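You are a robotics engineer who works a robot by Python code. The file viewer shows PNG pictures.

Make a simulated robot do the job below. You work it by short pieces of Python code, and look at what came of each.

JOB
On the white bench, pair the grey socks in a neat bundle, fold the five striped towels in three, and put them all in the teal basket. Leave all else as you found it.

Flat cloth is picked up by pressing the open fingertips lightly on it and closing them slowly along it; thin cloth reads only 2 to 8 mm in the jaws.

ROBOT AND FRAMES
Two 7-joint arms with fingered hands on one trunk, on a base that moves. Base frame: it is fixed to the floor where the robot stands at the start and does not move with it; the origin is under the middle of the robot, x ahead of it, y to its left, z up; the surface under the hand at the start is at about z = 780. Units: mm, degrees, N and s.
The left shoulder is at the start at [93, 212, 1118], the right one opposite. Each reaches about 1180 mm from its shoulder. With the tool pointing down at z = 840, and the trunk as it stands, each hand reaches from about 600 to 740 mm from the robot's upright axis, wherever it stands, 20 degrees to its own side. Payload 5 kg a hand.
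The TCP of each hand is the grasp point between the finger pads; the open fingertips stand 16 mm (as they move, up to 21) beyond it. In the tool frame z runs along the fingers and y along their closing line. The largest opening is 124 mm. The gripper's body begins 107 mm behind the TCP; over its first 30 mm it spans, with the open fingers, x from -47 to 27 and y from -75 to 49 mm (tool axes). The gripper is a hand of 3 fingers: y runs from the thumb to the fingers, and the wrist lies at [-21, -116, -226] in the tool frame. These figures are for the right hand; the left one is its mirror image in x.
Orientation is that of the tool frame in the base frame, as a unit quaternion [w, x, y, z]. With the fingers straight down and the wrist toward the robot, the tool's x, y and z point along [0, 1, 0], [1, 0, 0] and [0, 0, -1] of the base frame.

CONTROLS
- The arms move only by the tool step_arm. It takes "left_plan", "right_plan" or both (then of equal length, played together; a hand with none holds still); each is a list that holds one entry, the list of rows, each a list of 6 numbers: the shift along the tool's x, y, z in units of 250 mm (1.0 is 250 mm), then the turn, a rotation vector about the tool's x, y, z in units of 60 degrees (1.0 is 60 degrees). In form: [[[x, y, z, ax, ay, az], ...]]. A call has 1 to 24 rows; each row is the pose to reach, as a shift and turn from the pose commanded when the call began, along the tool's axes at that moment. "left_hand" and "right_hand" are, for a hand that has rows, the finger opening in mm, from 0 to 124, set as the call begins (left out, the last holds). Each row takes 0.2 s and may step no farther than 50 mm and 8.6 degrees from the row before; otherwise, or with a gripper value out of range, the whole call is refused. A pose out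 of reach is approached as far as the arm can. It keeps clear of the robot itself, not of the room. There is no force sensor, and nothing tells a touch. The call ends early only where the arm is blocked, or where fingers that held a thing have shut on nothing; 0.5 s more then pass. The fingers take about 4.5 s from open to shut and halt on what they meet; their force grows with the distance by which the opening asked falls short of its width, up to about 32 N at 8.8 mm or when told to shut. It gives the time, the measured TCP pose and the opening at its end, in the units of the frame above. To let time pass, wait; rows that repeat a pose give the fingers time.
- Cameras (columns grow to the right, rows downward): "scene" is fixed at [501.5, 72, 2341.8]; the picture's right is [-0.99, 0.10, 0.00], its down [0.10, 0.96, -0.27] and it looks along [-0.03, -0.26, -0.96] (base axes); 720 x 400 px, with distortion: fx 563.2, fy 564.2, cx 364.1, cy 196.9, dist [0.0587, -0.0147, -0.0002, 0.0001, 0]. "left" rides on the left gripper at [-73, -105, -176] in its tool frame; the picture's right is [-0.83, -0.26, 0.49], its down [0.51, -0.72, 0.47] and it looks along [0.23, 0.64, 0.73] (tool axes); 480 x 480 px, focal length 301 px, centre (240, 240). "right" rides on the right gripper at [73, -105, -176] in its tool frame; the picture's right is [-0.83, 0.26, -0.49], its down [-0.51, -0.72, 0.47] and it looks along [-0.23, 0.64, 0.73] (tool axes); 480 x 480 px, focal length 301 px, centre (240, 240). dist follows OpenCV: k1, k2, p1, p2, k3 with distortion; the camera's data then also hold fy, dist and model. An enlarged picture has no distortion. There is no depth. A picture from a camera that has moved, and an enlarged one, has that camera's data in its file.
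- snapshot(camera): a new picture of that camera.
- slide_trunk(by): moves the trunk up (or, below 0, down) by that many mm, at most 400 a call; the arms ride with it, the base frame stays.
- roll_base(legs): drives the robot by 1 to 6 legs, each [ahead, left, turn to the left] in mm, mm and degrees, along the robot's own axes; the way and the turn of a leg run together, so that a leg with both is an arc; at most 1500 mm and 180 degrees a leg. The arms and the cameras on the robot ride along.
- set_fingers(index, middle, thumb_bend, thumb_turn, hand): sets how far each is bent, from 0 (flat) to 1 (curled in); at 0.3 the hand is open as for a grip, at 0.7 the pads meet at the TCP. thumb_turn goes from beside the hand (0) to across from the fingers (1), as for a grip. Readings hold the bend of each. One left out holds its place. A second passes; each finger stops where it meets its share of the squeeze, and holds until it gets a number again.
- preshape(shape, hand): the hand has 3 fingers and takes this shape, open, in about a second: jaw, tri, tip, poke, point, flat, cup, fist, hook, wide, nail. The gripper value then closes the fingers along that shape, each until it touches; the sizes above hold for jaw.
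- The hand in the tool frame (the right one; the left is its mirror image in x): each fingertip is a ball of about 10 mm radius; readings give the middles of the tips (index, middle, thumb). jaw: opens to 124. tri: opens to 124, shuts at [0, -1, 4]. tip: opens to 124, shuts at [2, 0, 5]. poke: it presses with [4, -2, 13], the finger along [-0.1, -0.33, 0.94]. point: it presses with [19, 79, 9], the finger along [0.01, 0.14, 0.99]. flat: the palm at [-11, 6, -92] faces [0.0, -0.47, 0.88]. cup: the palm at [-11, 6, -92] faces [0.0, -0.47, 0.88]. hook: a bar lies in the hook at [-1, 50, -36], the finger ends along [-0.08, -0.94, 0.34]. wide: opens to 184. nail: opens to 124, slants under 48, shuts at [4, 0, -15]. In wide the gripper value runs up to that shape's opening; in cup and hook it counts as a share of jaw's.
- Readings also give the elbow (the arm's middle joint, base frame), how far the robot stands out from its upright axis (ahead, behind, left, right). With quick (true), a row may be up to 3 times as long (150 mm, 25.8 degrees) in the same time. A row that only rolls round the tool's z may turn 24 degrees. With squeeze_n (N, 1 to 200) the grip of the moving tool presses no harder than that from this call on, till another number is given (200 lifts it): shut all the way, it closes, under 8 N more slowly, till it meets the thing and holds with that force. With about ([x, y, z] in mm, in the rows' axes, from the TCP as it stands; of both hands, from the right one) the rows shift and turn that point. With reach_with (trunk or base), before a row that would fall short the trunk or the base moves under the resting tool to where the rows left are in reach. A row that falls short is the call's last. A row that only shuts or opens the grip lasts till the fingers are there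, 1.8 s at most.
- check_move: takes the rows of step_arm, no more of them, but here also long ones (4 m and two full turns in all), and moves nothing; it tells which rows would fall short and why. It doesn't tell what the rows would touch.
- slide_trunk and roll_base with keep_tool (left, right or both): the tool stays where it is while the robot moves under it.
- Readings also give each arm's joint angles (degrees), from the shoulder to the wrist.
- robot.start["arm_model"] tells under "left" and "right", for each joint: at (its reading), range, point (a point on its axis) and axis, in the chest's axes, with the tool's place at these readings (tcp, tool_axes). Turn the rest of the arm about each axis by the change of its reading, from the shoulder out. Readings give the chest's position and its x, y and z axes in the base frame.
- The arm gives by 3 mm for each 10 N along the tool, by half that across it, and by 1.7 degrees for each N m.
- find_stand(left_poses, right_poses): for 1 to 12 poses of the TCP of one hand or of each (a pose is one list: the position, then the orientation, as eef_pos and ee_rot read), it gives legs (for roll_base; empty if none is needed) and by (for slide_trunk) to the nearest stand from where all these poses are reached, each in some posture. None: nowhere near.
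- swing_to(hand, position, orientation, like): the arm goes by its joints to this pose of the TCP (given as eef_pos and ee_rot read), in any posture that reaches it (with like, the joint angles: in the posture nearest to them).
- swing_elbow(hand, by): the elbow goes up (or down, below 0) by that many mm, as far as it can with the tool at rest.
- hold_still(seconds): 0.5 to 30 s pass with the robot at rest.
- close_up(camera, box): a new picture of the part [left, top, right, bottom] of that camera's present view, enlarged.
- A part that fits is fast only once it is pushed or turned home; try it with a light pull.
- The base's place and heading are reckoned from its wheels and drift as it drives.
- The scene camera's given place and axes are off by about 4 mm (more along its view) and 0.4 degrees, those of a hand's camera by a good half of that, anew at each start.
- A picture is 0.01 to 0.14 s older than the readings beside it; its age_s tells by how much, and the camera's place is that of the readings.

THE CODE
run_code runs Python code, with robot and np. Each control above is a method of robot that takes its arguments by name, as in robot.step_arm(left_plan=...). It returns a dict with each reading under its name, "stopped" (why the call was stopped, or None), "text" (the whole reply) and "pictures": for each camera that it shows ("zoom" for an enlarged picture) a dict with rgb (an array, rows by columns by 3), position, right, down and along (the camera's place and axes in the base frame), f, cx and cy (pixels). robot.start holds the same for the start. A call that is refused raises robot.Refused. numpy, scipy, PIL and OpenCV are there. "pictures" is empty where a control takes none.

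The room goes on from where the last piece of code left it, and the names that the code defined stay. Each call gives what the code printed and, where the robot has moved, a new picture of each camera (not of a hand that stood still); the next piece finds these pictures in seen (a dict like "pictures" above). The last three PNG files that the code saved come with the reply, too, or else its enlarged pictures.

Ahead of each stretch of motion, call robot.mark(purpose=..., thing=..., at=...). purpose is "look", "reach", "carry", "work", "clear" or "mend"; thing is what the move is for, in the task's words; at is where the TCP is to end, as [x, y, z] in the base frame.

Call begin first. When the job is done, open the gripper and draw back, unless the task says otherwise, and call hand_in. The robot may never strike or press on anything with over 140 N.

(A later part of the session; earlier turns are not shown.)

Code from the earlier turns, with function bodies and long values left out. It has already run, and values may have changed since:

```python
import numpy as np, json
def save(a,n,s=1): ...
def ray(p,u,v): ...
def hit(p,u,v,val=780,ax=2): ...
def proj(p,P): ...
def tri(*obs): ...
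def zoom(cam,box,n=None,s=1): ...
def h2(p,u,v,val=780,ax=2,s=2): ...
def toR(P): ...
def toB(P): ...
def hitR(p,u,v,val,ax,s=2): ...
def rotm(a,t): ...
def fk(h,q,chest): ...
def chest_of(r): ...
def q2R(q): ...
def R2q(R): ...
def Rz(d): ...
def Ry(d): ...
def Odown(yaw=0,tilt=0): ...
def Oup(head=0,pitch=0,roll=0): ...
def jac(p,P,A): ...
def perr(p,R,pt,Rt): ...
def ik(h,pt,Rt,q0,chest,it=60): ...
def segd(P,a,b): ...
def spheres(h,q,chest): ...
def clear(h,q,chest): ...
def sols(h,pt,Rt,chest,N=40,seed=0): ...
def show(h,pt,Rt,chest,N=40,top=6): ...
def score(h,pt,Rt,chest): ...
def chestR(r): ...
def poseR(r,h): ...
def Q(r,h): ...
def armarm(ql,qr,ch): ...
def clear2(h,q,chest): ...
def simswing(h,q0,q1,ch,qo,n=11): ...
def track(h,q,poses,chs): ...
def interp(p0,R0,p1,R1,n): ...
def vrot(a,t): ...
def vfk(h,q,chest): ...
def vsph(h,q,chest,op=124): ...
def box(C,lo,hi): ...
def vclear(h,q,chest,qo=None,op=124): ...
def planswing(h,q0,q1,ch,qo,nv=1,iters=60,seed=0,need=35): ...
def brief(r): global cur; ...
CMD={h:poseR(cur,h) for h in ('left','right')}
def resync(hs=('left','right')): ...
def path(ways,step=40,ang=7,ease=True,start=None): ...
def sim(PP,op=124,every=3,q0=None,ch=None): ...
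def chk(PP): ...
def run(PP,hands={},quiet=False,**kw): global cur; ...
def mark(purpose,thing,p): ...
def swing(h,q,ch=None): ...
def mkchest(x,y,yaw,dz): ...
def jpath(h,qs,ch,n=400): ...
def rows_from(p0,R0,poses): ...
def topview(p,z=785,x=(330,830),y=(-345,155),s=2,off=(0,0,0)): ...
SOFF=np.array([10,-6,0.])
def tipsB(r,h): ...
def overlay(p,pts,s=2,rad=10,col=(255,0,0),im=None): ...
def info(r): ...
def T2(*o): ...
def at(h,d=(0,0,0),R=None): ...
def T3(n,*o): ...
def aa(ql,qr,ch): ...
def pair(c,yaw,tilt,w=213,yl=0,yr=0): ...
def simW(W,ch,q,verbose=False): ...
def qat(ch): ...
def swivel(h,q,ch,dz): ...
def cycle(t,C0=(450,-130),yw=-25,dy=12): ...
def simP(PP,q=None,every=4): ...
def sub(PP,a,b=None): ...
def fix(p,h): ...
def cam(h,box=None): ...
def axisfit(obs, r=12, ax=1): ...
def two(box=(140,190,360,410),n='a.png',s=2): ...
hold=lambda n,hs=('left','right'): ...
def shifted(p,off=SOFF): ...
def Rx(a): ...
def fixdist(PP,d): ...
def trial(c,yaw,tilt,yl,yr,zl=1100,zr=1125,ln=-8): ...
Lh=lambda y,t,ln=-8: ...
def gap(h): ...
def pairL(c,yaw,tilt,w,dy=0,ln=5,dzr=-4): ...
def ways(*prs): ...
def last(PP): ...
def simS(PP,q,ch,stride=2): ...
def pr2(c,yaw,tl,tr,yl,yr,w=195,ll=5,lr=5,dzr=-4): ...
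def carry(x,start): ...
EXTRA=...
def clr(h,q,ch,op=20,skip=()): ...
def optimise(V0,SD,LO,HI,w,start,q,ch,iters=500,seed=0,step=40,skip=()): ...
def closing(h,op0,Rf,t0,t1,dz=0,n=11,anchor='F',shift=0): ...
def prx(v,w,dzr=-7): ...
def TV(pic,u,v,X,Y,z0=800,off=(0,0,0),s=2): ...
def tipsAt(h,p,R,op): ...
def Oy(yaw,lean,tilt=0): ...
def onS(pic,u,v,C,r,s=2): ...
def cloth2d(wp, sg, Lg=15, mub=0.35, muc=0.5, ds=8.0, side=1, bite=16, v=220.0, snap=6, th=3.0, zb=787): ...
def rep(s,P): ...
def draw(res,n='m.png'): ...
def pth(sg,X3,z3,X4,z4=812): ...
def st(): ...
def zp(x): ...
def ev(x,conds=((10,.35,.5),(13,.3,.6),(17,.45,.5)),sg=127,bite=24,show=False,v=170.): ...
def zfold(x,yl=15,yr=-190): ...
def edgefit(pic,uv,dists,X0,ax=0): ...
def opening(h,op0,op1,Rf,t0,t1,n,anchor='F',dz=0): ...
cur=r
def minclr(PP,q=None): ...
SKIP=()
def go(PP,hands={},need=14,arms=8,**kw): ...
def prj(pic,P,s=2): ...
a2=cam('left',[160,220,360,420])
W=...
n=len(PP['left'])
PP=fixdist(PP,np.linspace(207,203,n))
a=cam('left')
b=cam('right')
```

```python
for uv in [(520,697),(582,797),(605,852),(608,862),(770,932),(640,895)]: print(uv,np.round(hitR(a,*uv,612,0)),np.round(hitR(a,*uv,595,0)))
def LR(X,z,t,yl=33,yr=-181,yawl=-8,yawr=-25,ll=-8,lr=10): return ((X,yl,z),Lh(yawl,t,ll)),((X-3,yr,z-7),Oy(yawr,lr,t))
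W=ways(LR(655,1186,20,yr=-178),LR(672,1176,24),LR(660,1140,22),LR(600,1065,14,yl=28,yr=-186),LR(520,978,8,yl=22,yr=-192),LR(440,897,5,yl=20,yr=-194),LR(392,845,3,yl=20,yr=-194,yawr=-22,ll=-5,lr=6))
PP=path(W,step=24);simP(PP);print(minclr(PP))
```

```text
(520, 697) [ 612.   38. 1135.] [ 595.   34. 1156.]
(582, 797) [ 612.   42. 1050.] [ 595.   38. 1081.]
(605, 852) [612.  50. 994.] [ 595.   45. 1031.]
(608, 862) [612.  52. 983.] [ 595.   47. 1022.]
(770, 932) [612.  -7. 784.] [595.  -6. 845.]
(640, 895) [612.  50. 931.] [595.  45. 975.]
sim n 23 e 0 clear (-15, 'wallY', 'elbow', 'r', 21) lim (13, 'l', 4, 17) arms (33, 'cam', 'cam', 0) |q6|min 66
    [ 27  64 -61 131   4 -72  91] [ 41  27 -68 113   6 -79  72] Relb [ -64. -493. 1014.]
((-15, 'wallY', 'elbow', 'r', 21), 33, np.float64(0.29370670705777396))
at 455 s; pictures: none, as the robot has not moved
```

```python
def layW(yl,yawr,lr,w=214):
    return ways(LR(655,1186,20,yl=yl,yr=yl-w+3),LR(672,1176,24,yl=yl,yr=yl-w),LR(660,1140,22,yl=yl,yr=yl-w),LR(600,1065,14,yl=yl,yr=yl-w,yawr=(yawr-25)/2,lr=(10+lr)/2),LR(520,978,8,yl=yl,yr=yl-w,yawr=yawr,lr=lr),LR(440,897,5,yl=yl,yr=yl-w,yawr=yawr,lr=lr),LR(392,845,3,yl=yl,yr=yl-w,yawr=yawr,ll=-5,lr=lr))
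for yl in (33,48):
  for yawr in (-20,-30,-38):
    for lr in (0,10,18):
        PP=path(layW(yl,yawr,lr),step=40);print(yl,yawr,lr,minclr(PP))
```

```text
33 -20 0 ((-5, 'wallY', 'elbow', 'r', 14), 32, np.float64(0.24153811348635035))
33 -20 10 ((-16, 'wallY', 'elbow', 'r', 14), 34, np.float64(0.24153811348635035))
33 -20 18 ((-21, 'wallY', 'elbow', 'r', 14), 34, np.float64(0.24153811348635035))
33 -30 0 ((16, 'wallY', 'elbow', 'r', 14), 34, np.float64(0.24153811348635035))
33 -30 10 ((3, 'wallY', 'elbow', 'r', 14), 34, np.float64(0.24153811348635035))
33 -30 18 ((-3, 'wallY', 'elbow', 'r', 14), 34, np.float64(0.24153811348635035))
33 -38 0 ((25, 'brown', 'kn', 'r', 2), 34, np.float64(0.24153811348635035))
33 -38 10 ((21, 'wallY', 'elbow', 'r', 14), 34, np.float64(0.24153811348635035))
33 -38 18 ((13, 'wallY', 'elbow', 'r', 14), 34, np.float64(0.24153811348635035))
48 -20 0 ((3, 'wallY', 'elbow', 'r', 14), 32, np.float64(0.21984802645190202))
48 -20 10 ((-8, 'wallY', 'elbow', 'r', 14), 34, np.float64(0.21984802645190202))
48 -20 18 ((-14, 'wallY', 'elbow', 'r', 14), 34, np.float64(0.21984802645190202))
48 -30 0 ((25, 'wallY', 'elbow', 'r', 14), 34, np.float64(0.21984802645190202))
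48 -30 10 ((12, 'wallY', 'elbow', 'r', 14), 34, np.float64(0.21984802645190202))
48 -30 18 ((5, 'wallY', 'elbow', 'r', 14), 34, np.float64(0.21984802645190202))
48 -38 0 ((29, 'brown', 'kn', 'r', 2), 34, np.float64(0.21984802645190202))
48 -38 10 ((29, 'brown', 'kn', 'r', 2), 34, np.float64(0.21984802645190202))
48 -38 18 ((21, 'wallY', 'elbow', 'r', 14), 34, np.float64(0.21984802645190202))
at 455 s; pictures: none, as the robot has not moved
```

```python
ch=chestR(cur)
for dz in (0,-20,-40,-60):
    q={'left':Q(cur,'left'),'right':swivel('right',Q(cur,'right'),ch,dz)}
    print(dz,np.round(q['right']),np.round(fk('right',q['right'],ch)[2][3]))
    for yawr,lr in((-20,6),(-30,3)):
        PP=path(layW(40,yawr,lr),step=40);print('   ',yawr,lr,minclr(PP,q));simP(PP,q)
```

```text
0 [ 68.   8. -57. 100.  13. -92.  66.] [ 156. -426. 1153.]
    -20 6 ((-9, 'wallY', 'elbow', 'r', 14), 34, np.float64(0.2979923653970587))
sim n 15 e 0 clear (-9, 'wallY', 'elbow', 'r', 14) lim (12, 'l', 4, 11) arms (34, 'cam', 'cam', 0) |q6|min 65
    [ 26  67 -60 131   4 -70  92] [ 42  26 -69 113   6 -79  71] Relb [ -55. -487. 1013.]
    -30 3 ((16, 'wallY', 'elbow', 'r', 14), 34, np.float64(0.2979923653970587))
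sim n 15 e 0 clear (16, 'wallY', 'elbow', 'r', 14) lim (12, 'l', 4, 11) arms (34, 'cam', 'cam', 0) |q6|min 65
    [ 26  67 -60 131   4 -70  92] [ 42  22 -70 112   1 -89  78] Relb [ -36. -462. 1005.]
-20 [ 64.   6. -52.  99.   9. -92.  62.] [ 153. -402. 1128.]
    -20 6 ((15, 'wallY', 'elbow', 'r', 14), 34, np.float64(0.2979923653970587))
sim n 15 e 0 clear (15, 'wallY', 'elbow', 'r', 14) lim (12, 'l', 4, 11) arms (34, 'cam', 'cam', 0) |q6|min 65
    [ 26  67 -60 131   4 -70  92] [ 37  24 -64 113   4 -80  66] Relb [ -74. -463.  989.]
    -30 3 ((27, 'brown', 'kn', 'r', 2), 34, np.float64(0.2979923653970587))
sim n 15 e 0 clear (27, 'brown', 'kn', 'r', 2) lim (12, 'l', 4, 11) arms (34, 'cam', 'cam', 0) |q6|min 65
    [ 26  67 -60 131   4 -70  92] [ 37  21 -65 112  -2 -89  73] Relb [ -55. -438.  981.]
-40 [ 62.   4. -49.  99.   6. -93.  58.] [ 150. -385. 1112.]
    -20 6 ((27, 'brown', 'kn', 'r', 2), 34, np.float64(0.2979923653970587))
sim n 15 e 0 clear (27, 'brown', 'kn', 'r', 2) lim (12, 'l', 4, 11) arms (34, 'cam', 'cam', 0) |q6|min 65
    [ 26  67 -60 131   4 -70  92] [ 33  23 -60 113   2 -80  62] Relb [ -86. -444.  974.]
    -30 3 ((27, 'brown', 'kn', 'r', 2), 34, np.float64(0.2979923653970587))
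sim n 15 e 0 clear (27, 'brown', 'kn', 'r', 2) lim (12, 'l', 4, 11) arms (34, 'cam', 'cam', 0) |q6|min 65
    [ 26  67 -60 131   4 -70  92] [ 34  19 -61 112  -4 -89  69] Relb [ -68. -420.  967.]
-60 [ 58.   1. -45.  99.   2. -93.  53.] [ 147. -356. 1091.]
    -20 6 ((27, 'brown', 'kn', 'r', 2), 34, np.float64(0.2979923653970587))
sim n 15 e 0 clear (27, 'brown', 'kn', 'r', 2) lim (12, 'l', 4, 11) arms (34, 'cam', 'cam', 0) |q6|min 65
    [ 26  67 -60 131   4 -70  92] [ 29  20 -54 113   0 -80  57] Relb [-103. -414.  953.]
    -30 3 ((27, 'brown', 'kn', 'r', 2), 34, np.float64(0.2979923653970587))
sim n 15 e 0 clear (27, 'brown', 'kn', 'r', 2) lim (12, 'l', 4, 11) arms (34, 'cam', 'cam', 0) |q6|min 65
    [ 26  67 -60 131   4 -70  92] [ 29  16 -56 112  -7 -89  64] Relb [ -86. -389.  947.]
at 455 s; pictures: none, as the robot has not moved
```

```python
mark('mend','purple towel',(520,40,978))
cur=robot.swing_elbow(hand='right',by=-45);brief(cur)
W=layW(38,-20,6,w=213);W={h:v[:5] for h,v in W.items()}
PP=path(W,step=22);go(PP);st()
a=cam('left');b=cam('right');save(np.hstack([a['rgb'],b['rgb']]),'a.png',2);zs=zoom('scene',[240,230,420,400],'b.png',2)
```

```text
t 455.9 stopped: None | base [-129.4, -28.3, -20.1] trunk [-558.0, 5.0]
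  left pR [ 615.2   33.6 1183.8] z [0.27, -0.18, -0.95] y [0.95, -0.09, 0.29] open 0.0 q [ 56  70 -44 125  36 -74  71] elb [ 288.  508. 1272.]
  right pR [ 611.5 -167.7 1176.7] z [0.32, 0.04, -0.95] y [0.85, -0.45, 0.27] open 0.0 q [ 62   4 -50 100   7 -93  59] elb [ 151. -386. 1114.]
clear (24, 'brown', 'kn', 'r', 3) arms 33 e 0
t 460.0 stopped: None | base [-129.4, -28.4, -20.1] trunk [-558.0, 5.0]
  left pR [521.8  37.6 978.4] z [0.14, -0.16, -0.98] y [0.98, -0.12, 0.16] open 0.0 q [ 37  71 -51 129  20 -66  84] elb [ 247.  528. 1227.]
  right pR [ 517.2 -174.1  970.8] z [0.17, 0.05, -0.98] y [0.92, -0.35, 0.14] open 0.0 q [ 47  14 -56 106   7 -85  58] elb [  39. -421. 1022.]
left [520.  38. 978.] [ 1.8 -0.4  0.4] [[-9.2, 7.6, 6.3], [17.0, 6.5, 6.0], [-0.1, -9.1, 4.4]] [ 0.  -0.4  0. ] [19.1 23.2]
right [ 517. -175.  971.] [ 0.2  0.9 -0.2] [[8.8, 4.5, 5.7], [-16.1, 2.4, 4.9], [0.1, -10.3, 3.7]] [-0.2 -0.1 -0.2] [17.3 20.6]
at 460 s; pictures: scene, right, left, a.png, b.png
```

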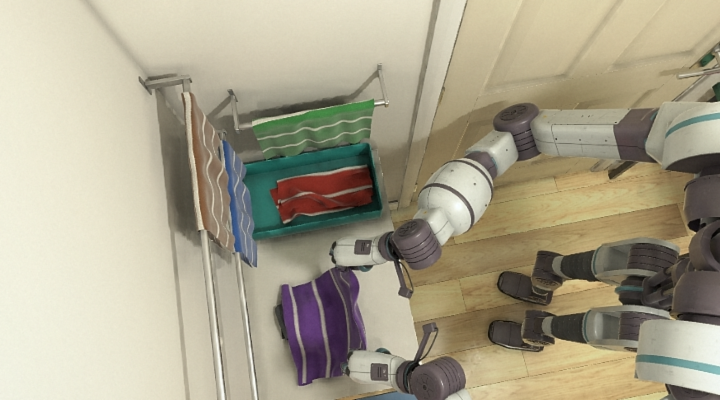

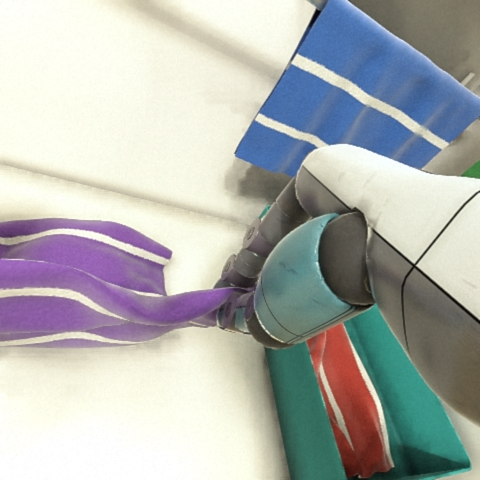

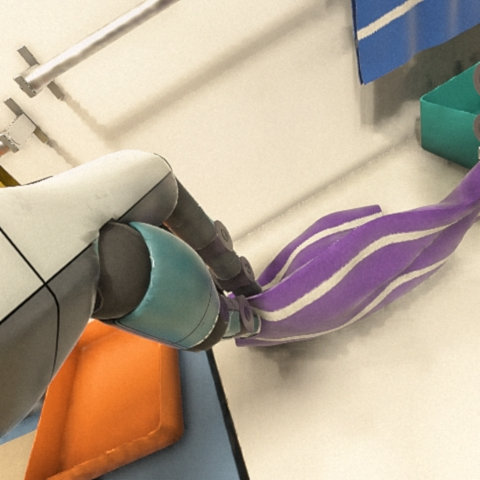

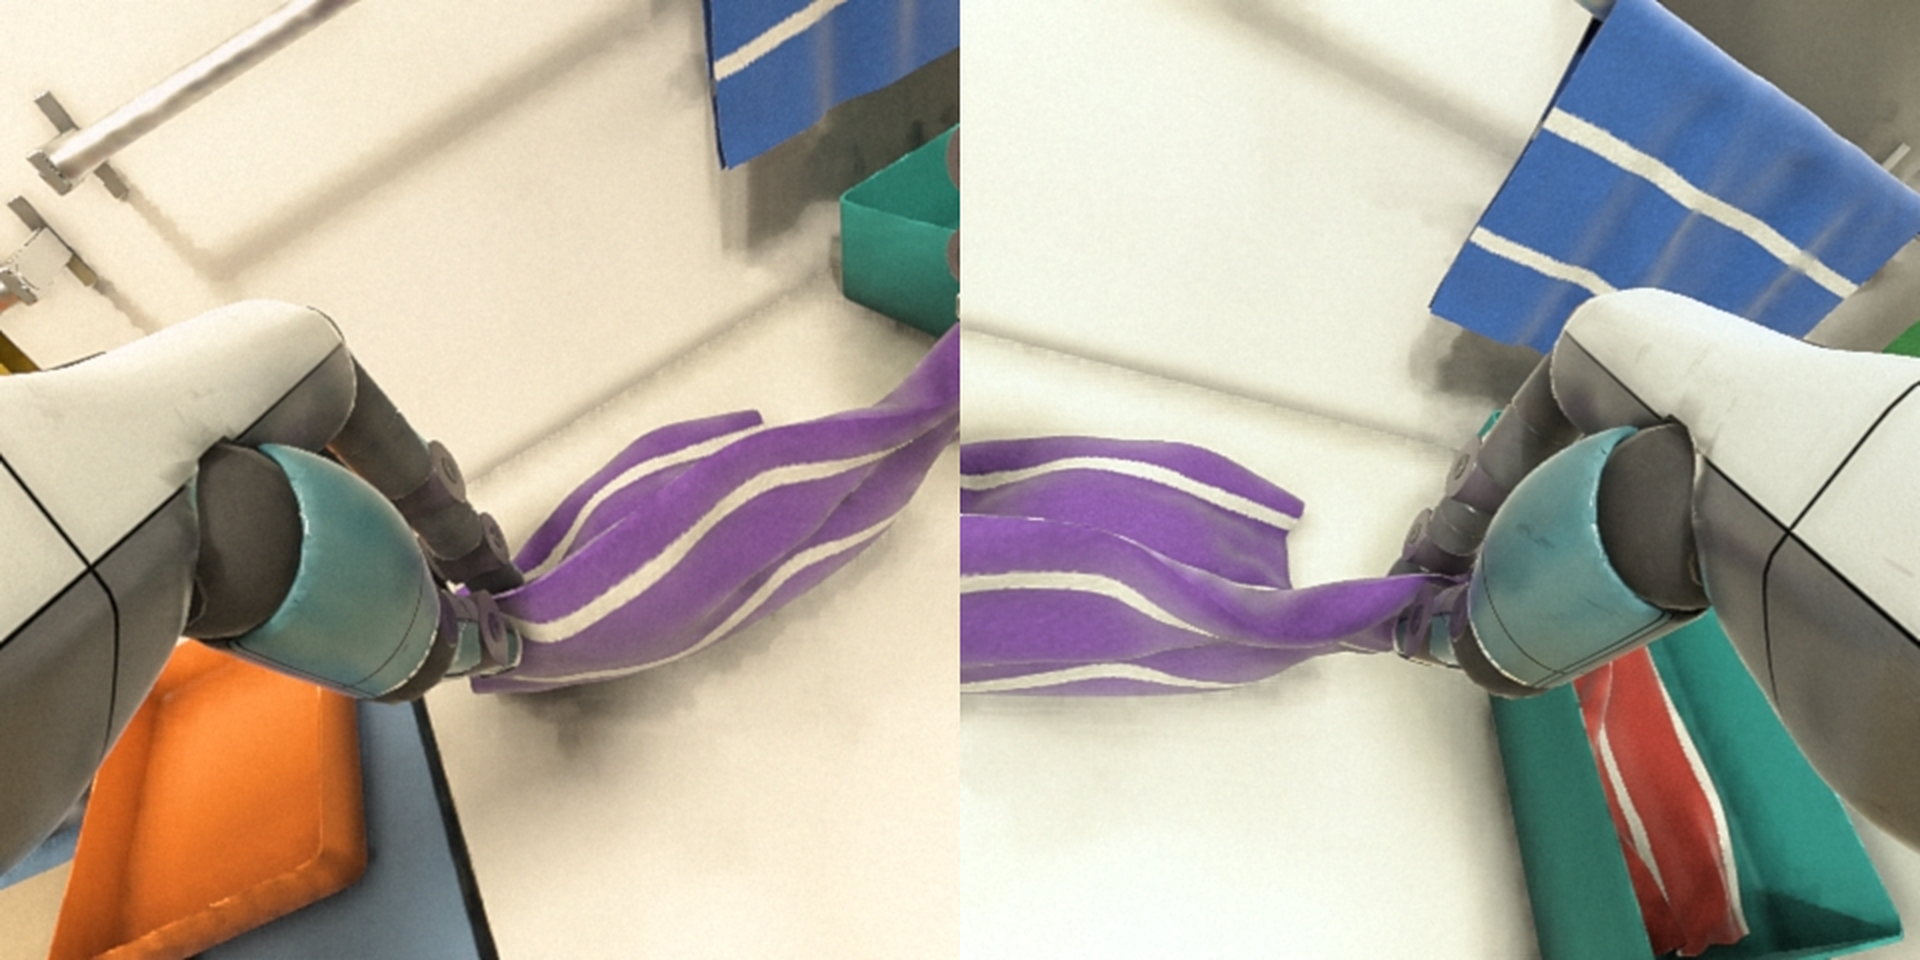

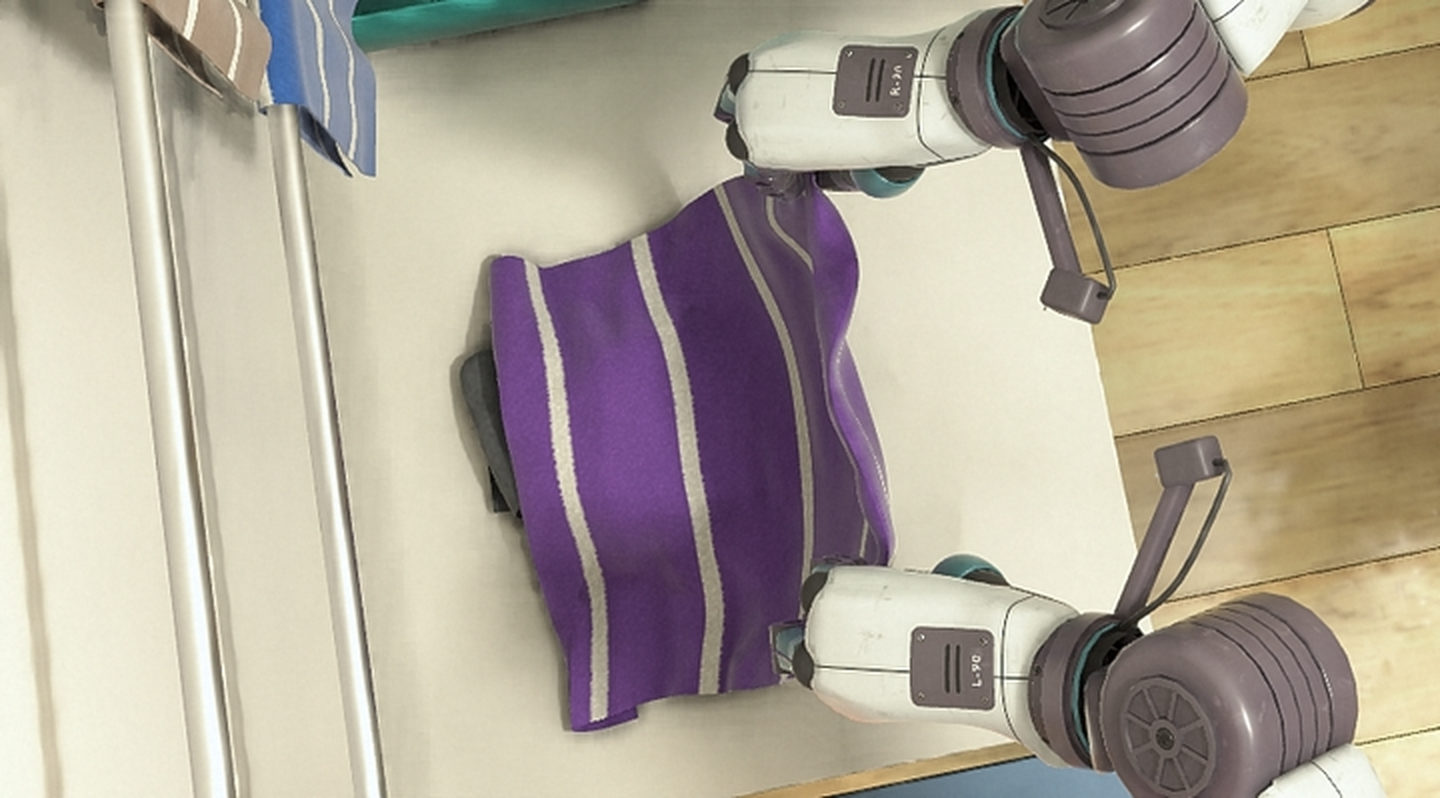

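```python
save(topview(zs,790,(350,760),(-280,140),2.5,SOFF),'a.png');z2=zoom('scene',[310,260,380,380],'b.png',2)
```

```text
at 460 s; pictures: a.png, b.png
```

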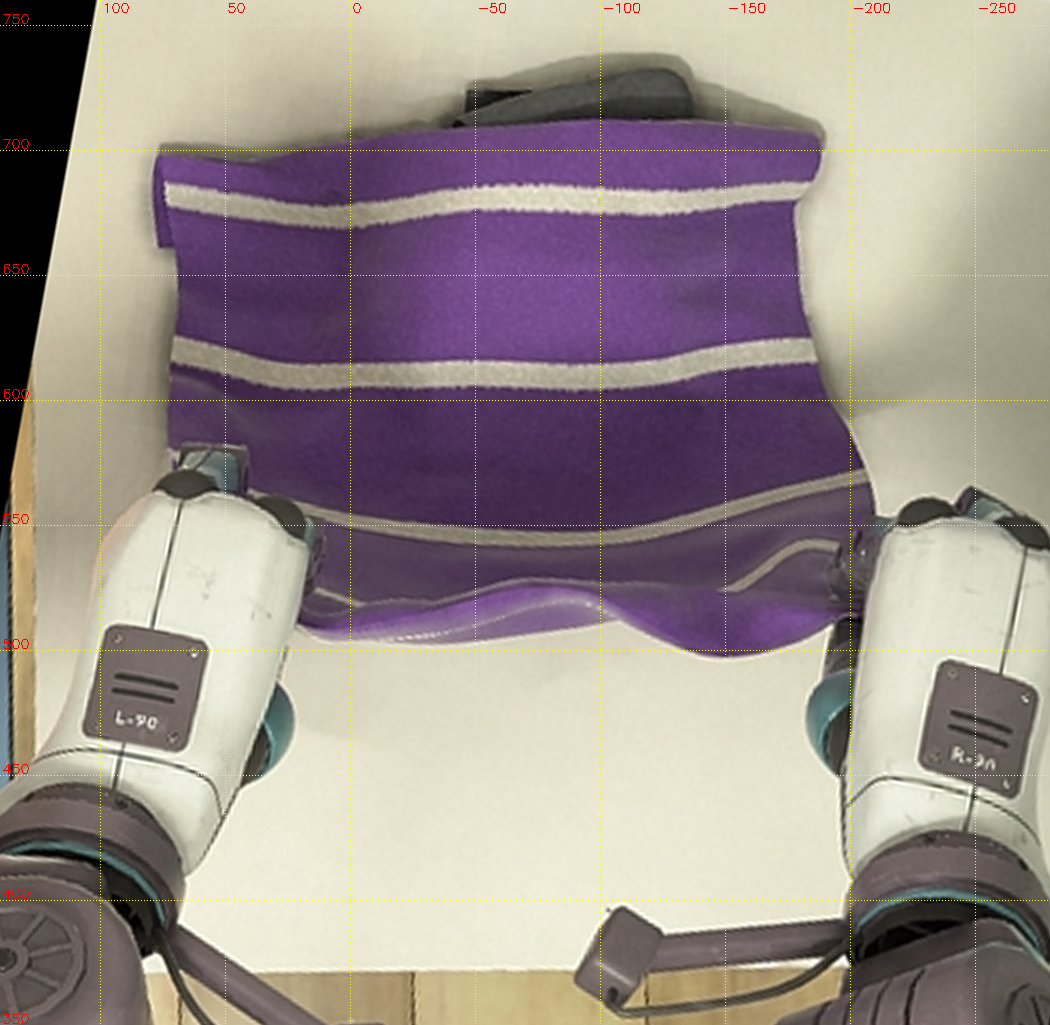

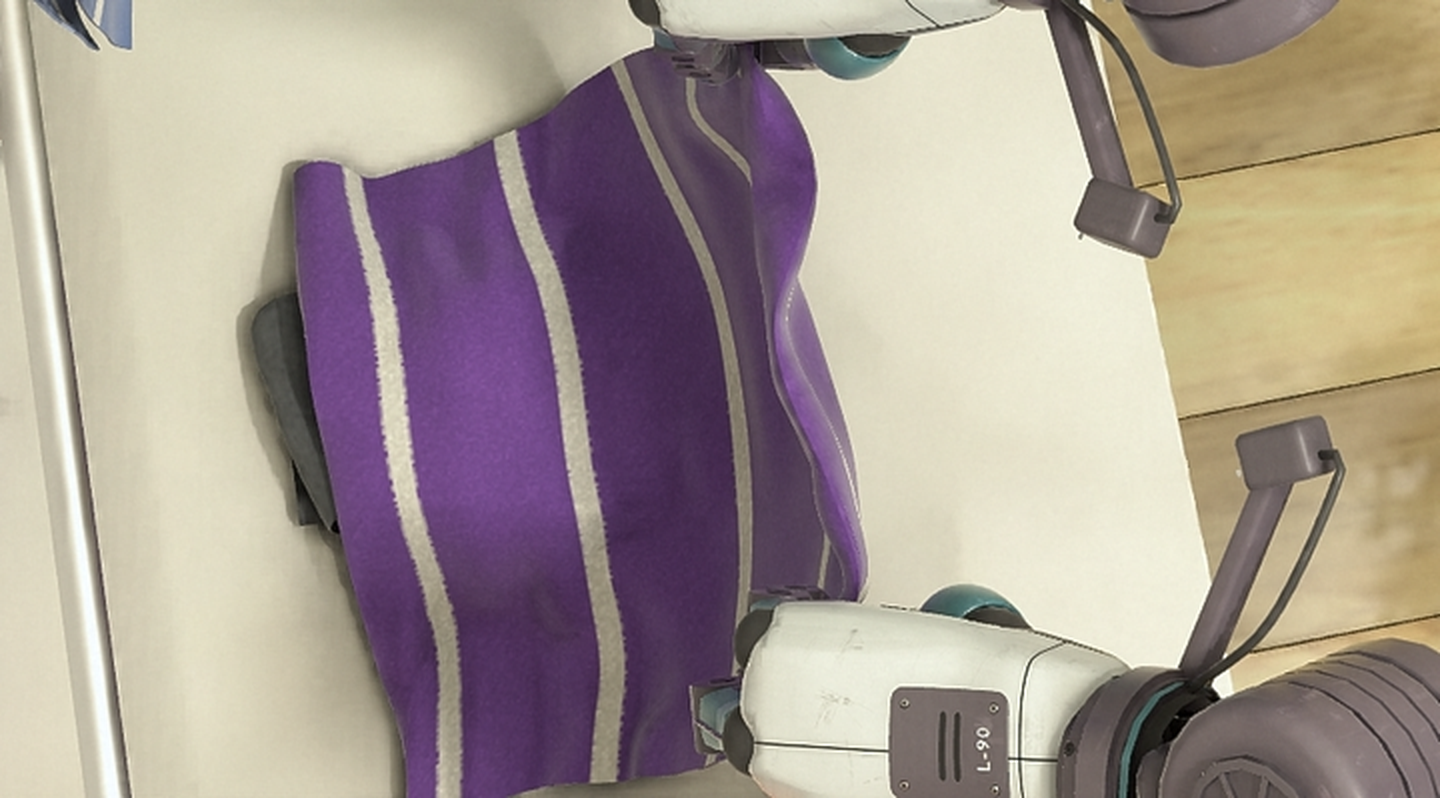

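```python
k=dict(yl=38,yr=-178,yawr=-22,lr=5)
PP=path(ways(LR(450,952,12,**k),LR(388,922,14,**k)),step=16);simP(PP);chk(PP)
mark('mend','purple towel',(388,38,922))
go(PP);st()
zs=zoom('scene',[260,240,420,390]);save(topview(zs,790,(350,760),(-280,140),2.5,SOFF),'b.png')
a=cam('left');b=cam('right');save(np.hstack([a['rgb'],b['rgb']]),'a.png',2)
```

```text
sim n 11 e 0 clear (24, 'wallY', 'elbow', 'r', 10) lim (4, 'l', 4, 8) arms (40, 'cam', 'cam', 10) |q6|min 66
    [ 23  70 -58 140  -8 -74  99] [ 35  24 -62 122  -9 -85  66] Relb [ -82. -454.  980.]
every row is in reach
left fingertips at the last pose, as now bent (base frame): [[393.0, 58.0, 919.0], [394.0, 83.0, 917.0], [377.0, 68.0, 915.0]]
right fingertips at the last pose, as now bent (base frame): [[406.0, -139.0, 912.0], [396.0, -162.0, 909.0], [389.0, -144.0, 908.0]]
clear (24, 'wallY', 'elbow', 'r', 10) arms 40 e 0
t 463.2 stopped: None | base [-129.3, -28.4, -20.1] trunk [-558.0, 5.0]
  left pR [389.   37.2 921.8] z [0.24, -0.17, -0.96] y [0.96, -0.1, 0.26] open 0.0 q [ 23  70 -58 140  -8 -74  99] elb [ 209.  541. 1195.]
  right pR [ 384.9 -176.6  914.8] z [0.26, -0.01, -0.97] y [0.89, -0.38, 0.24] open 0.0 q [ 35  24 -62 122  -9 -86  66] elb [ -81. -454.  980.]
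left [388.  38. 922.] [ 1.  -0.8 -0.2] [[-9.2, 7.6, 6.3], [17.0, 6.5, 6.0], [-0.1, -9.1, 4.4]] [-0.2 -0.   0. ] [19.1 23.2]
right [ 385. -178.  915.] [-0.1  1.4 -0.2] [[8.8, 4.5, 5.7], [-16.1, 2.4, 4.9], [0.1, -10.3, 3.7]] [-0.1 -0.1 -0. ] [17.3 20.6]
at 463 s; pictures: scene, right, left, b.png, a.png
```

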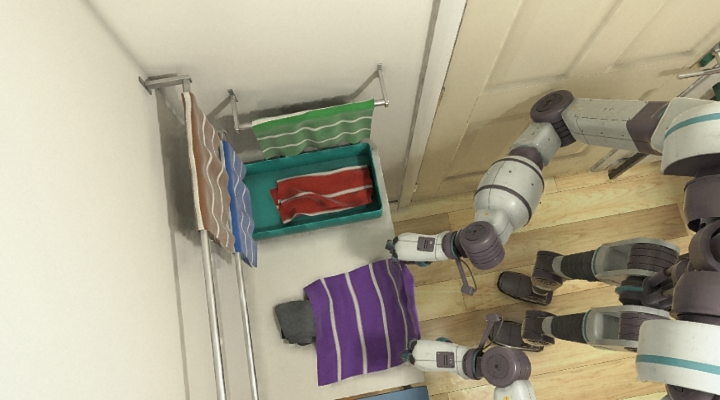

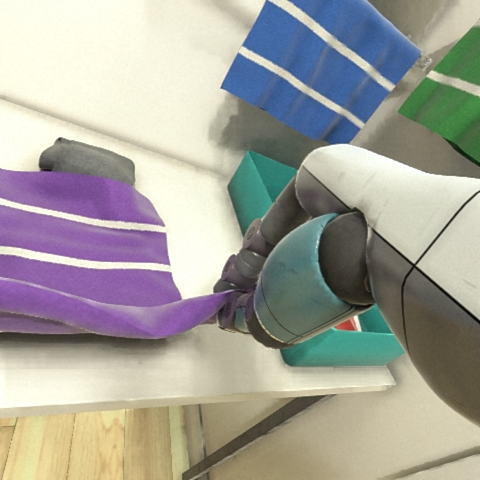

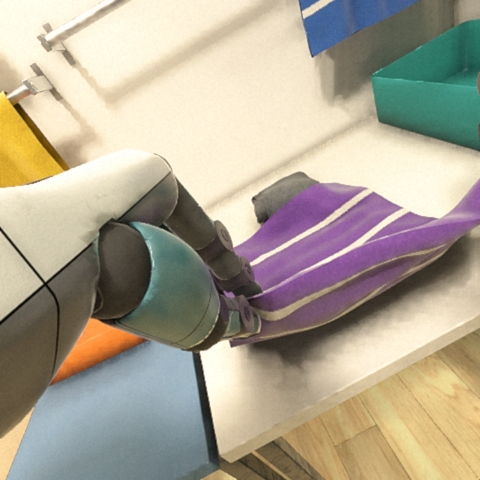

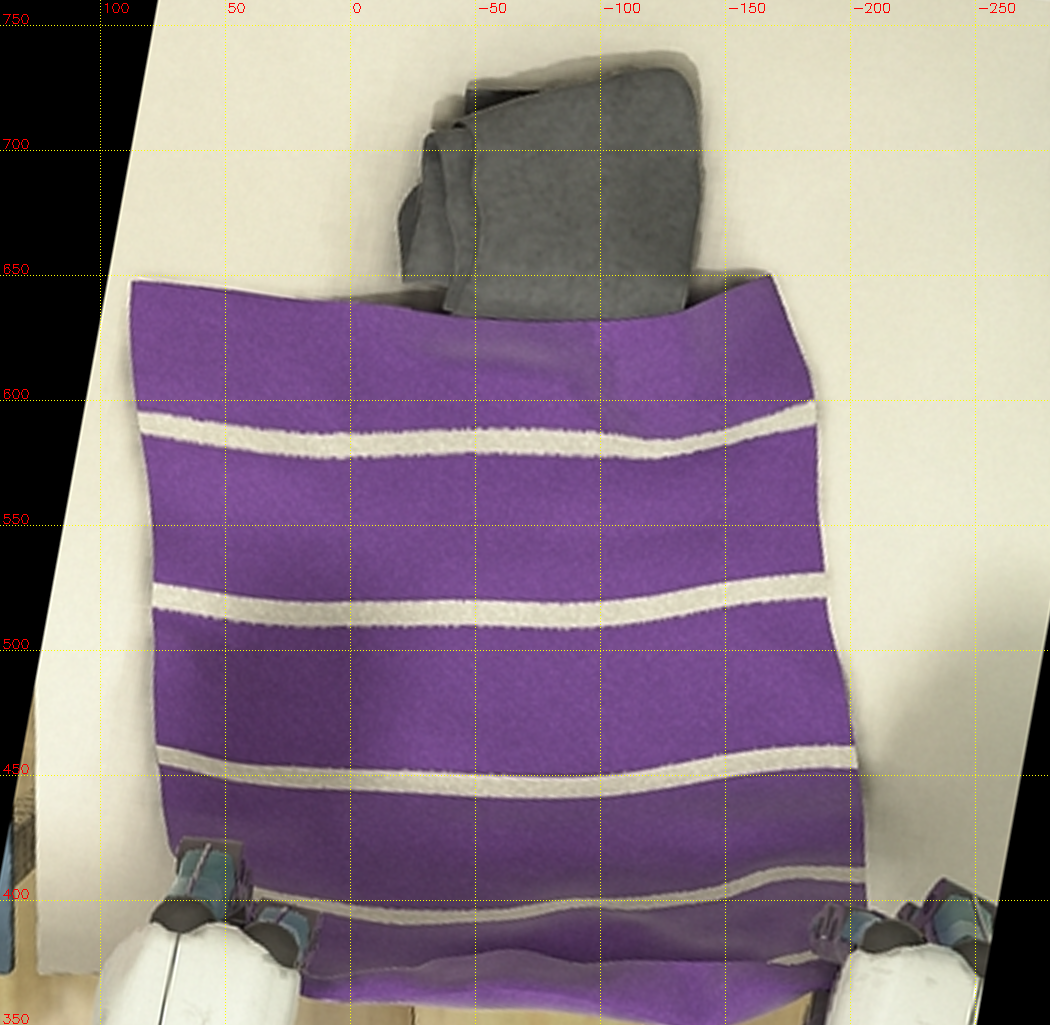

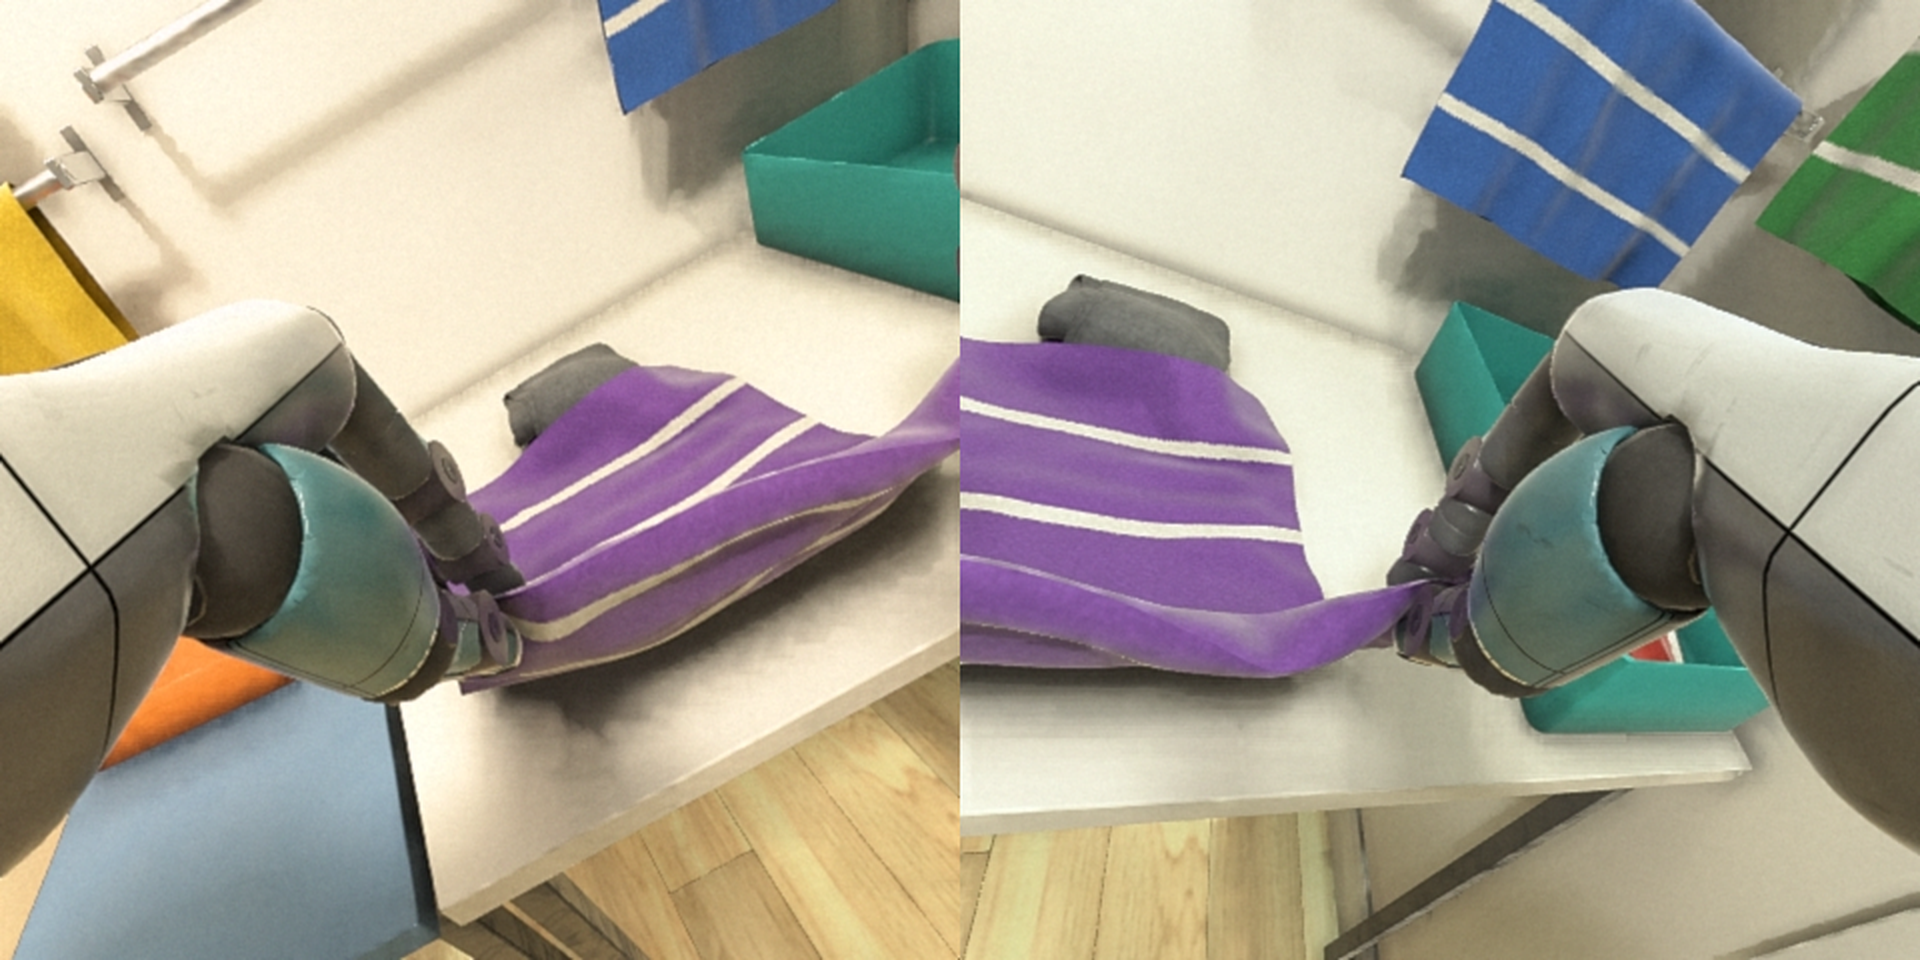

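```python
import time
ch=chestR(cur)
k=dict(yl=38,yr=-178,yawr=-22,lr=5)
P1=path(ways(LR(398,865,6,**k),LR(425,824,2,**k)),step=16);q=simP(P1)
S1={h:P1[h][-1] for h in P1}
pinL=(np.array([514,48,800.]),Odown(-8,.5));pinR=(np.array([515,-152,792.]),Odown(-16,.5))
P2=path({'left':[at('left',(80,0,-70),pinL[1]),pinL],'right':[at('right',(80,0,-70),pinR[1]),pinR]},start=S1);q=simP(P2,q)
S2={'left':pinL,'right':pinR};qpin=q
wB=203
V0=np.array([[535,-70,1000,-6,8,10,-3,-14,6,8],
[560,-200,1135,-45,16,30,3,4,0,8],
[560,-345,1135,-85,30,30,13,15,6,14],
[560,-364,1058,-90,32,32,15,17,8,14],
[560,-432,1000,-90,41,38,16,18,10,15],
[560,-495,936,-90,50,45,16,19,8,9],
[560,-473,918,-90,40,38,18,15,8,10],
[560,-430,871,-90,15,15,18,14,5,3],
[560,-387,826,-90,-4,-2,17,14,-1,-1]],float)
PP=path(ways(*[prx(v,wB) for v in V0]),start=S2);t=time.time();simP(PP,q);print(time.time()-t)
qq=q;S=S2
for v in V0:
    P=path(ways(prx(v,wB)),start=S);qq=simP(P,qq);S={h:P[h][-1] for h in P}
```

```text
sim n 9 e 0 clear (23, 'wallY', 'elbow', 'r', 0) lim (4, 'l', 4, 0) arms (41, 'cam', 'cam', 0) |q6|min 63
    [ 26  66 -59 126   6 -63  92] [ 36  20 -61 106   3 -79  64] Relb [ -58. -435.  977.]
sim n 6 e 0 clear (43, 'bench', 'kn', 'r', 5) lim (18, 'l', 4, 0) arms (12, 'cam', 'cam', 5) |q6|min 64
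    [ 34  61 -59 113  16 -64  79] [ 44  11 -64  89   6 -74  56] Relb [  30. -389.  999.]
sim n 33 e 0 clear (-16, 'green', 'kn', 'r', 21) lim (0, 'r', 6, 15) arms (14, 'cam', 'cam', 0) |q6|min 25
    [ 72  12 -76  44  79 -45 -23] [  36   10  -38   88  -11 -102   81] Relb [ -11. -374.  969.]
0.1509108543395996
sim n 8 e 0 clear (53, 'wallY', 'elbow', 'r', 7) lim (18, 'l', 4, 6) arms (12, 'cam', 'cam', 0) |q6|min 64
    [ 43  69 -51 126  26 -68  78] [ 49  13 -55 106   9 -86  59] Relb [  50. -425. 1032.]
sim n 8 e 0 clear (20, 'wallY', 'elbow', 'r', 7) lim (13, 'r', 6, 7) arms (17, 'cam', 'cam', 2) |q6|min 58
    [ 64  55 -53 111  46 -58  36] [  52   17  -57  119  -17 -102   70] Relb [  45. -458. 1051.]
sim n 8 e 0 clear (17, 'brown', 'h3', 'l', 7) lim (0, 'r', 6, 5) arms (49, 'cam', 'cam', 1) |q6|min 38
    [ 70  35 -57  83  82 -38 -12] [  46   11  -50  114  -40 -115   74] Relb [  42. -404. 1014.]
sim n 5 e 0 clear (15, 'blue', 'h3', 'l', 4) lim (0, 'r', 6, 0) arms (66, 'cam', 'cam', 0) |q6|min 35
    [ 65  30 -56  75  90 -35 -26] [  41   12  -52  108  -45 -112   82] Relb [  10. -399.  991.]
sim n 5 e 0 clear (-10, 'green', 'kn', 'r', 4) lim (4, 'r', 6, 0) arms (65, 'cam', 'cam', 4) |q6|min 27
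    [ 59  21 -50  65  98 -27 -42] [  38   19  -53  103  -47 -103   91] Relb [ -36. -433.  985.]
sim n 5 e 0 clear (-16, 'green', 'kn', 'r', 0) lim (13, 'r', 6, 0) arms (50, 'cam', 'cam', 4) |q6|min 27
    [ 53   6 -33  49 112 -30 -80] [ 38  22 -55  94 -49 -97  95] Relb [ -56. -454.  989.]
sim n 2 e 0 clear (10, 'green', 'h3', 'l', 0) lim (15, 'r', 6, 1) arms (45, 'cam', 'cam', 1) |q6|min 25
    [ 57  12 -48  53 101 -25 -57] [  37   19  -52   93  -45 -100   95] Relb [ -46. -430.  980.]
sim n 6 e 0 clear (9, 'blue', 'h3', 'l', 5) lim (14, 'r', 6, 3) arms (42, 'cam', 'cam', 5) |q6|min 25
    [ 67  15 -67  50  86 -36 -30] [  36   14  -43   93  -24 -101   85] Relb [ -29. -402.  972.]
sim n 5 e 0 clear (9, 'blue', 'h3', 'l', 0) lim (13, 'r', 6, 1) arms (27, 'cam', 'cam', 4) |q6|min 37
    [ 72  12 -76  44  78 -46 -23] [  36   10  -37   88  -11 -102   80] Relb [ -12. -371.  968.]
at 463 s; pictures: none, as the robot has not moved
```

```python
V0[:,0]=[535,553,553,553,553,553,553,553,553]
SD=np.zeros_like(V0);SD[:,4:]=4;SD[:3,3]=3;SD[:2,:3]=8
LO=V0-np.array([30,40,40,15,25,25,15,15,15,15]);HI=V0+np.array([30,40,40,15,25,25,15,15,15,15])
LO[-1,4:6]=-8;HI[-1,4:6]=6;LO[-1,8:]=-4;HI[-1,8:]=4;LO[2,3]=-90
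t=time.time();VB=optimise(V0,SD,LO,HI,wB,S2,qpin,ch,iters=900,step=45);print(time.time()-t);print(VB.astype(int).tolist())
qq=qpin;S=S2
for v in VB:
    P=path(ways(prx(v,wB)),start=S);qq=simP(P,qq);S={h:P[h][-1] for h in P}
```

```text
250 [21. 12. 27.  0.] [ 73.  16. -83.  52.  75. -38. -13.] [ 31.   8. -28.  92.  -9. -95.  64.]
117.32804036140442
[[543, -63, 995, -12, 14, 12, -10, -1, 14, 23], [559, -193, 1136, -43, 20, 40, 7, 16, 10, 23], [553, -345, 1135, -87, 22, 27, 13, 28, -9, 27], [553, -364, 1058, -90, 49, 49, 17, 24, 5, 16], [553, -432, 1000, -90, 66, 59, 15, 13, 1, 7], [553, -495, 936, -90, 65, 65, 11, 18, 8, -2], [553, -473, 918, -90, 49, 61, 19, 23, 1, -5], [553, -430, 871, -90, 11, 9, 3, 19, -7, 2], [553, -387, 826, -90, -1, -8, 19, 26, -4, 1]]
sim n 8 e 0 clear (30, 'wallY', 'elbow', 'r', 7) lim (22, 'l', 4, 5) arms (16, 'cam', 'cam', 0) |q6|min 41
    [ 38  76 -51 122  21 -41  79] [ 44  19 -51 108  16 -67  60] Relb [  -4. -448. 1011.]
sim n 8 e 0 clear (27, 'wallY', 'elbow', 'r', 1) lim (20, 'r', 4, 7) arms (114, 'cam', 'cam', 3) |q6|min 41
    [ 62  59 -54 113  45 -52  49] [ 35  20 -48 124 -31 -71  76] Relb [ -62. -439.  978.]
sim n 9 e 0 clear (42, 'wallY', 'elbow', 'r', 0) lim (20, 'r', 4, 0) arms (100, 'cam', 'cam', 5) |q6|min 37
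    [ 77  37 -67  88  70 -37  -8] [ 34  13 -43 121 -45 -94  76] Relb [ -38. -385.  961.]
sim n 6 e 0 clear (34, 'blue', 'h3', 'l', 5) lim (17, 'r', 6, 4) arms (70, 'cam', 'cam', 5) |q6|min 17
    [ 55  32 -51  80 107 -18 -50] [ 33  12 -52 106 -67 -98  84] Relb [ -43. -371.  954.]
sim n 5 e 0 clear (14, 'green', 'kn', 'r', 4) lim (12, 'r', 6, 4) arms (26, 'cam', 'cam', 4) |q6|min 19
    [  43    7  -20   61  125  -37 -102] [  34   11  -51   91  -72 -103   85] Relb [ -30. -372.  959.]
sim n 5 e 0 clear (0, 'green', 'kn', 'r', 1) lim (13, 'r', 6, 0) arms (26, 'cam', 'cam', 0) |q6|min 38
    [  52   -1  -18   36  128  -46 -109] [ 34  18 -53  86 -71 -94  89] Relb [ -61. -413.  964.]
sim n 5 e 0 clear (23, 'basket', 'h4', 'r', 4) lim (21, 'r', 6, 0) arms (50, 'cam', 'cam', 0) |q6|min 23
    [ 49   9 -36  56 113 -23 -86] [ 32  19 -53  89 -66 -91  85] Relb [ -75. -415.  960.]
sim n 10 e 0 clear (24, 'blue', 'fore0', 'l', 9) lim (19, 'r', 6, 8) arms (42, 'cam', 'cam', 9) |q6|min 23
    [ 70  15 -71  50  91 -38 -49] [ 31  10 -32  96 -25 -96  71] Relb [ -47. -358.  947.]
sim n 5 e 0 clear (22, 'basket', 'th', 'l', 4) lim (19, 'r', 6, 0) arms (26, 'cam', 'cam', 4) |q6|min 37
    [ 72  16 -81  52  74 -38 -13] [ 31   7 -27  92 -10 -96  63] Relb [ -37. -343.  947.]
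at 463 s; pictures: none, as the robot has not moved
```

```python
k=dict(yl=38,yr=-178,yawr=-22,lr=5)
mark('mend','purple towel',(420,38,822))
P1=path(ways(LR(394,868,6,**k),LR(420,822,2,**k)),step=16);go(P1)
run(hold(5),{'left':40,'right':40},quiet=True)
mark('reach','purple towel',(514,48,845))
P2=path({'left':[at('left',(2,0,45)),((500,46,862),Odown(-6,.5))],'right':[at('right',(2,0,45)),((500,-156,854),Odown(-17,.5))]},step=22)
go(P2,{'left':60,'right':60});st()
zs=zoom('scene',[260,240,420,390]);save(topview(zs,790,(350,760),(-280,140),2.5,SOFF),'b.png')
a=cam('left');b=cam('right');save(np.hstack([a['rgb'],b['rgb']]),'a.png',2)
```

```text
clear (23, 'wallY', 'elbow', 'r', 0) arms 41 e 0
t 465.7 stopped: None | base [-129.4, -28.4, -20.1] trunk [-558.0, 5.0]
  left pR [421.4  37.  822.2] z [0.04, -0.14, -0.99] y [0.99, -0.13, 0.06] open 0.0 q [ 26  66 -60 126   6 -63  93] elb [ 219.  519. 1169.]
  right pR [ 417.7 -177.7  814.4] z [0.07, 0.06, -1.0] y [0.92, -0.38, 0.04] open 0.0 q [ 35  20 -61 107   2 -78  64] elb [ -63. -433.  974.]
clear (39, 'wallY', 'elbow', 'r', 2) arms 8 e 0
t 469.9 stopped: None | base [-129.4, -28.4, -20.1] trunk [-558.0, 5.0]
  left pR [501.2  45.3 862.5] z [0.01, 0.0, -1.0] y [0.99, -0.11, 0.01] open 55.9 q [ 37  64 -58 121  19 -71  80] elb [ 257.  493. 1175.]
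  right pR [ 499.7 -155.9  854.1] z [0.01, -0.01, -1.0] y [0.95, -0.3, 0.01] open 57.2 q [ 45  12 -62  96   8 -82  56] elb [  31. -404. 1007.]
left [500.  46. 862.] [ 1.2 -0.7  0.5] [[-9.6, 39.7, 5.6], [16.5, 40.1, 5.3], [0.1, -40.4, 4.3]] [ 0.1 -0.3 -0.3] [80.7 82.2]
right [ 500. -156.  854.] [-0.3  0.1  0.1] [[7.8, 40.8, 4.8], [-16.7, 40.4, 4.6], [-0.1, -40.8, 3.9]] [-0.2 -0.  -0.2] [82.  82.9]
at 470 s; pictures: scene, right, left, b.png, a.png
```

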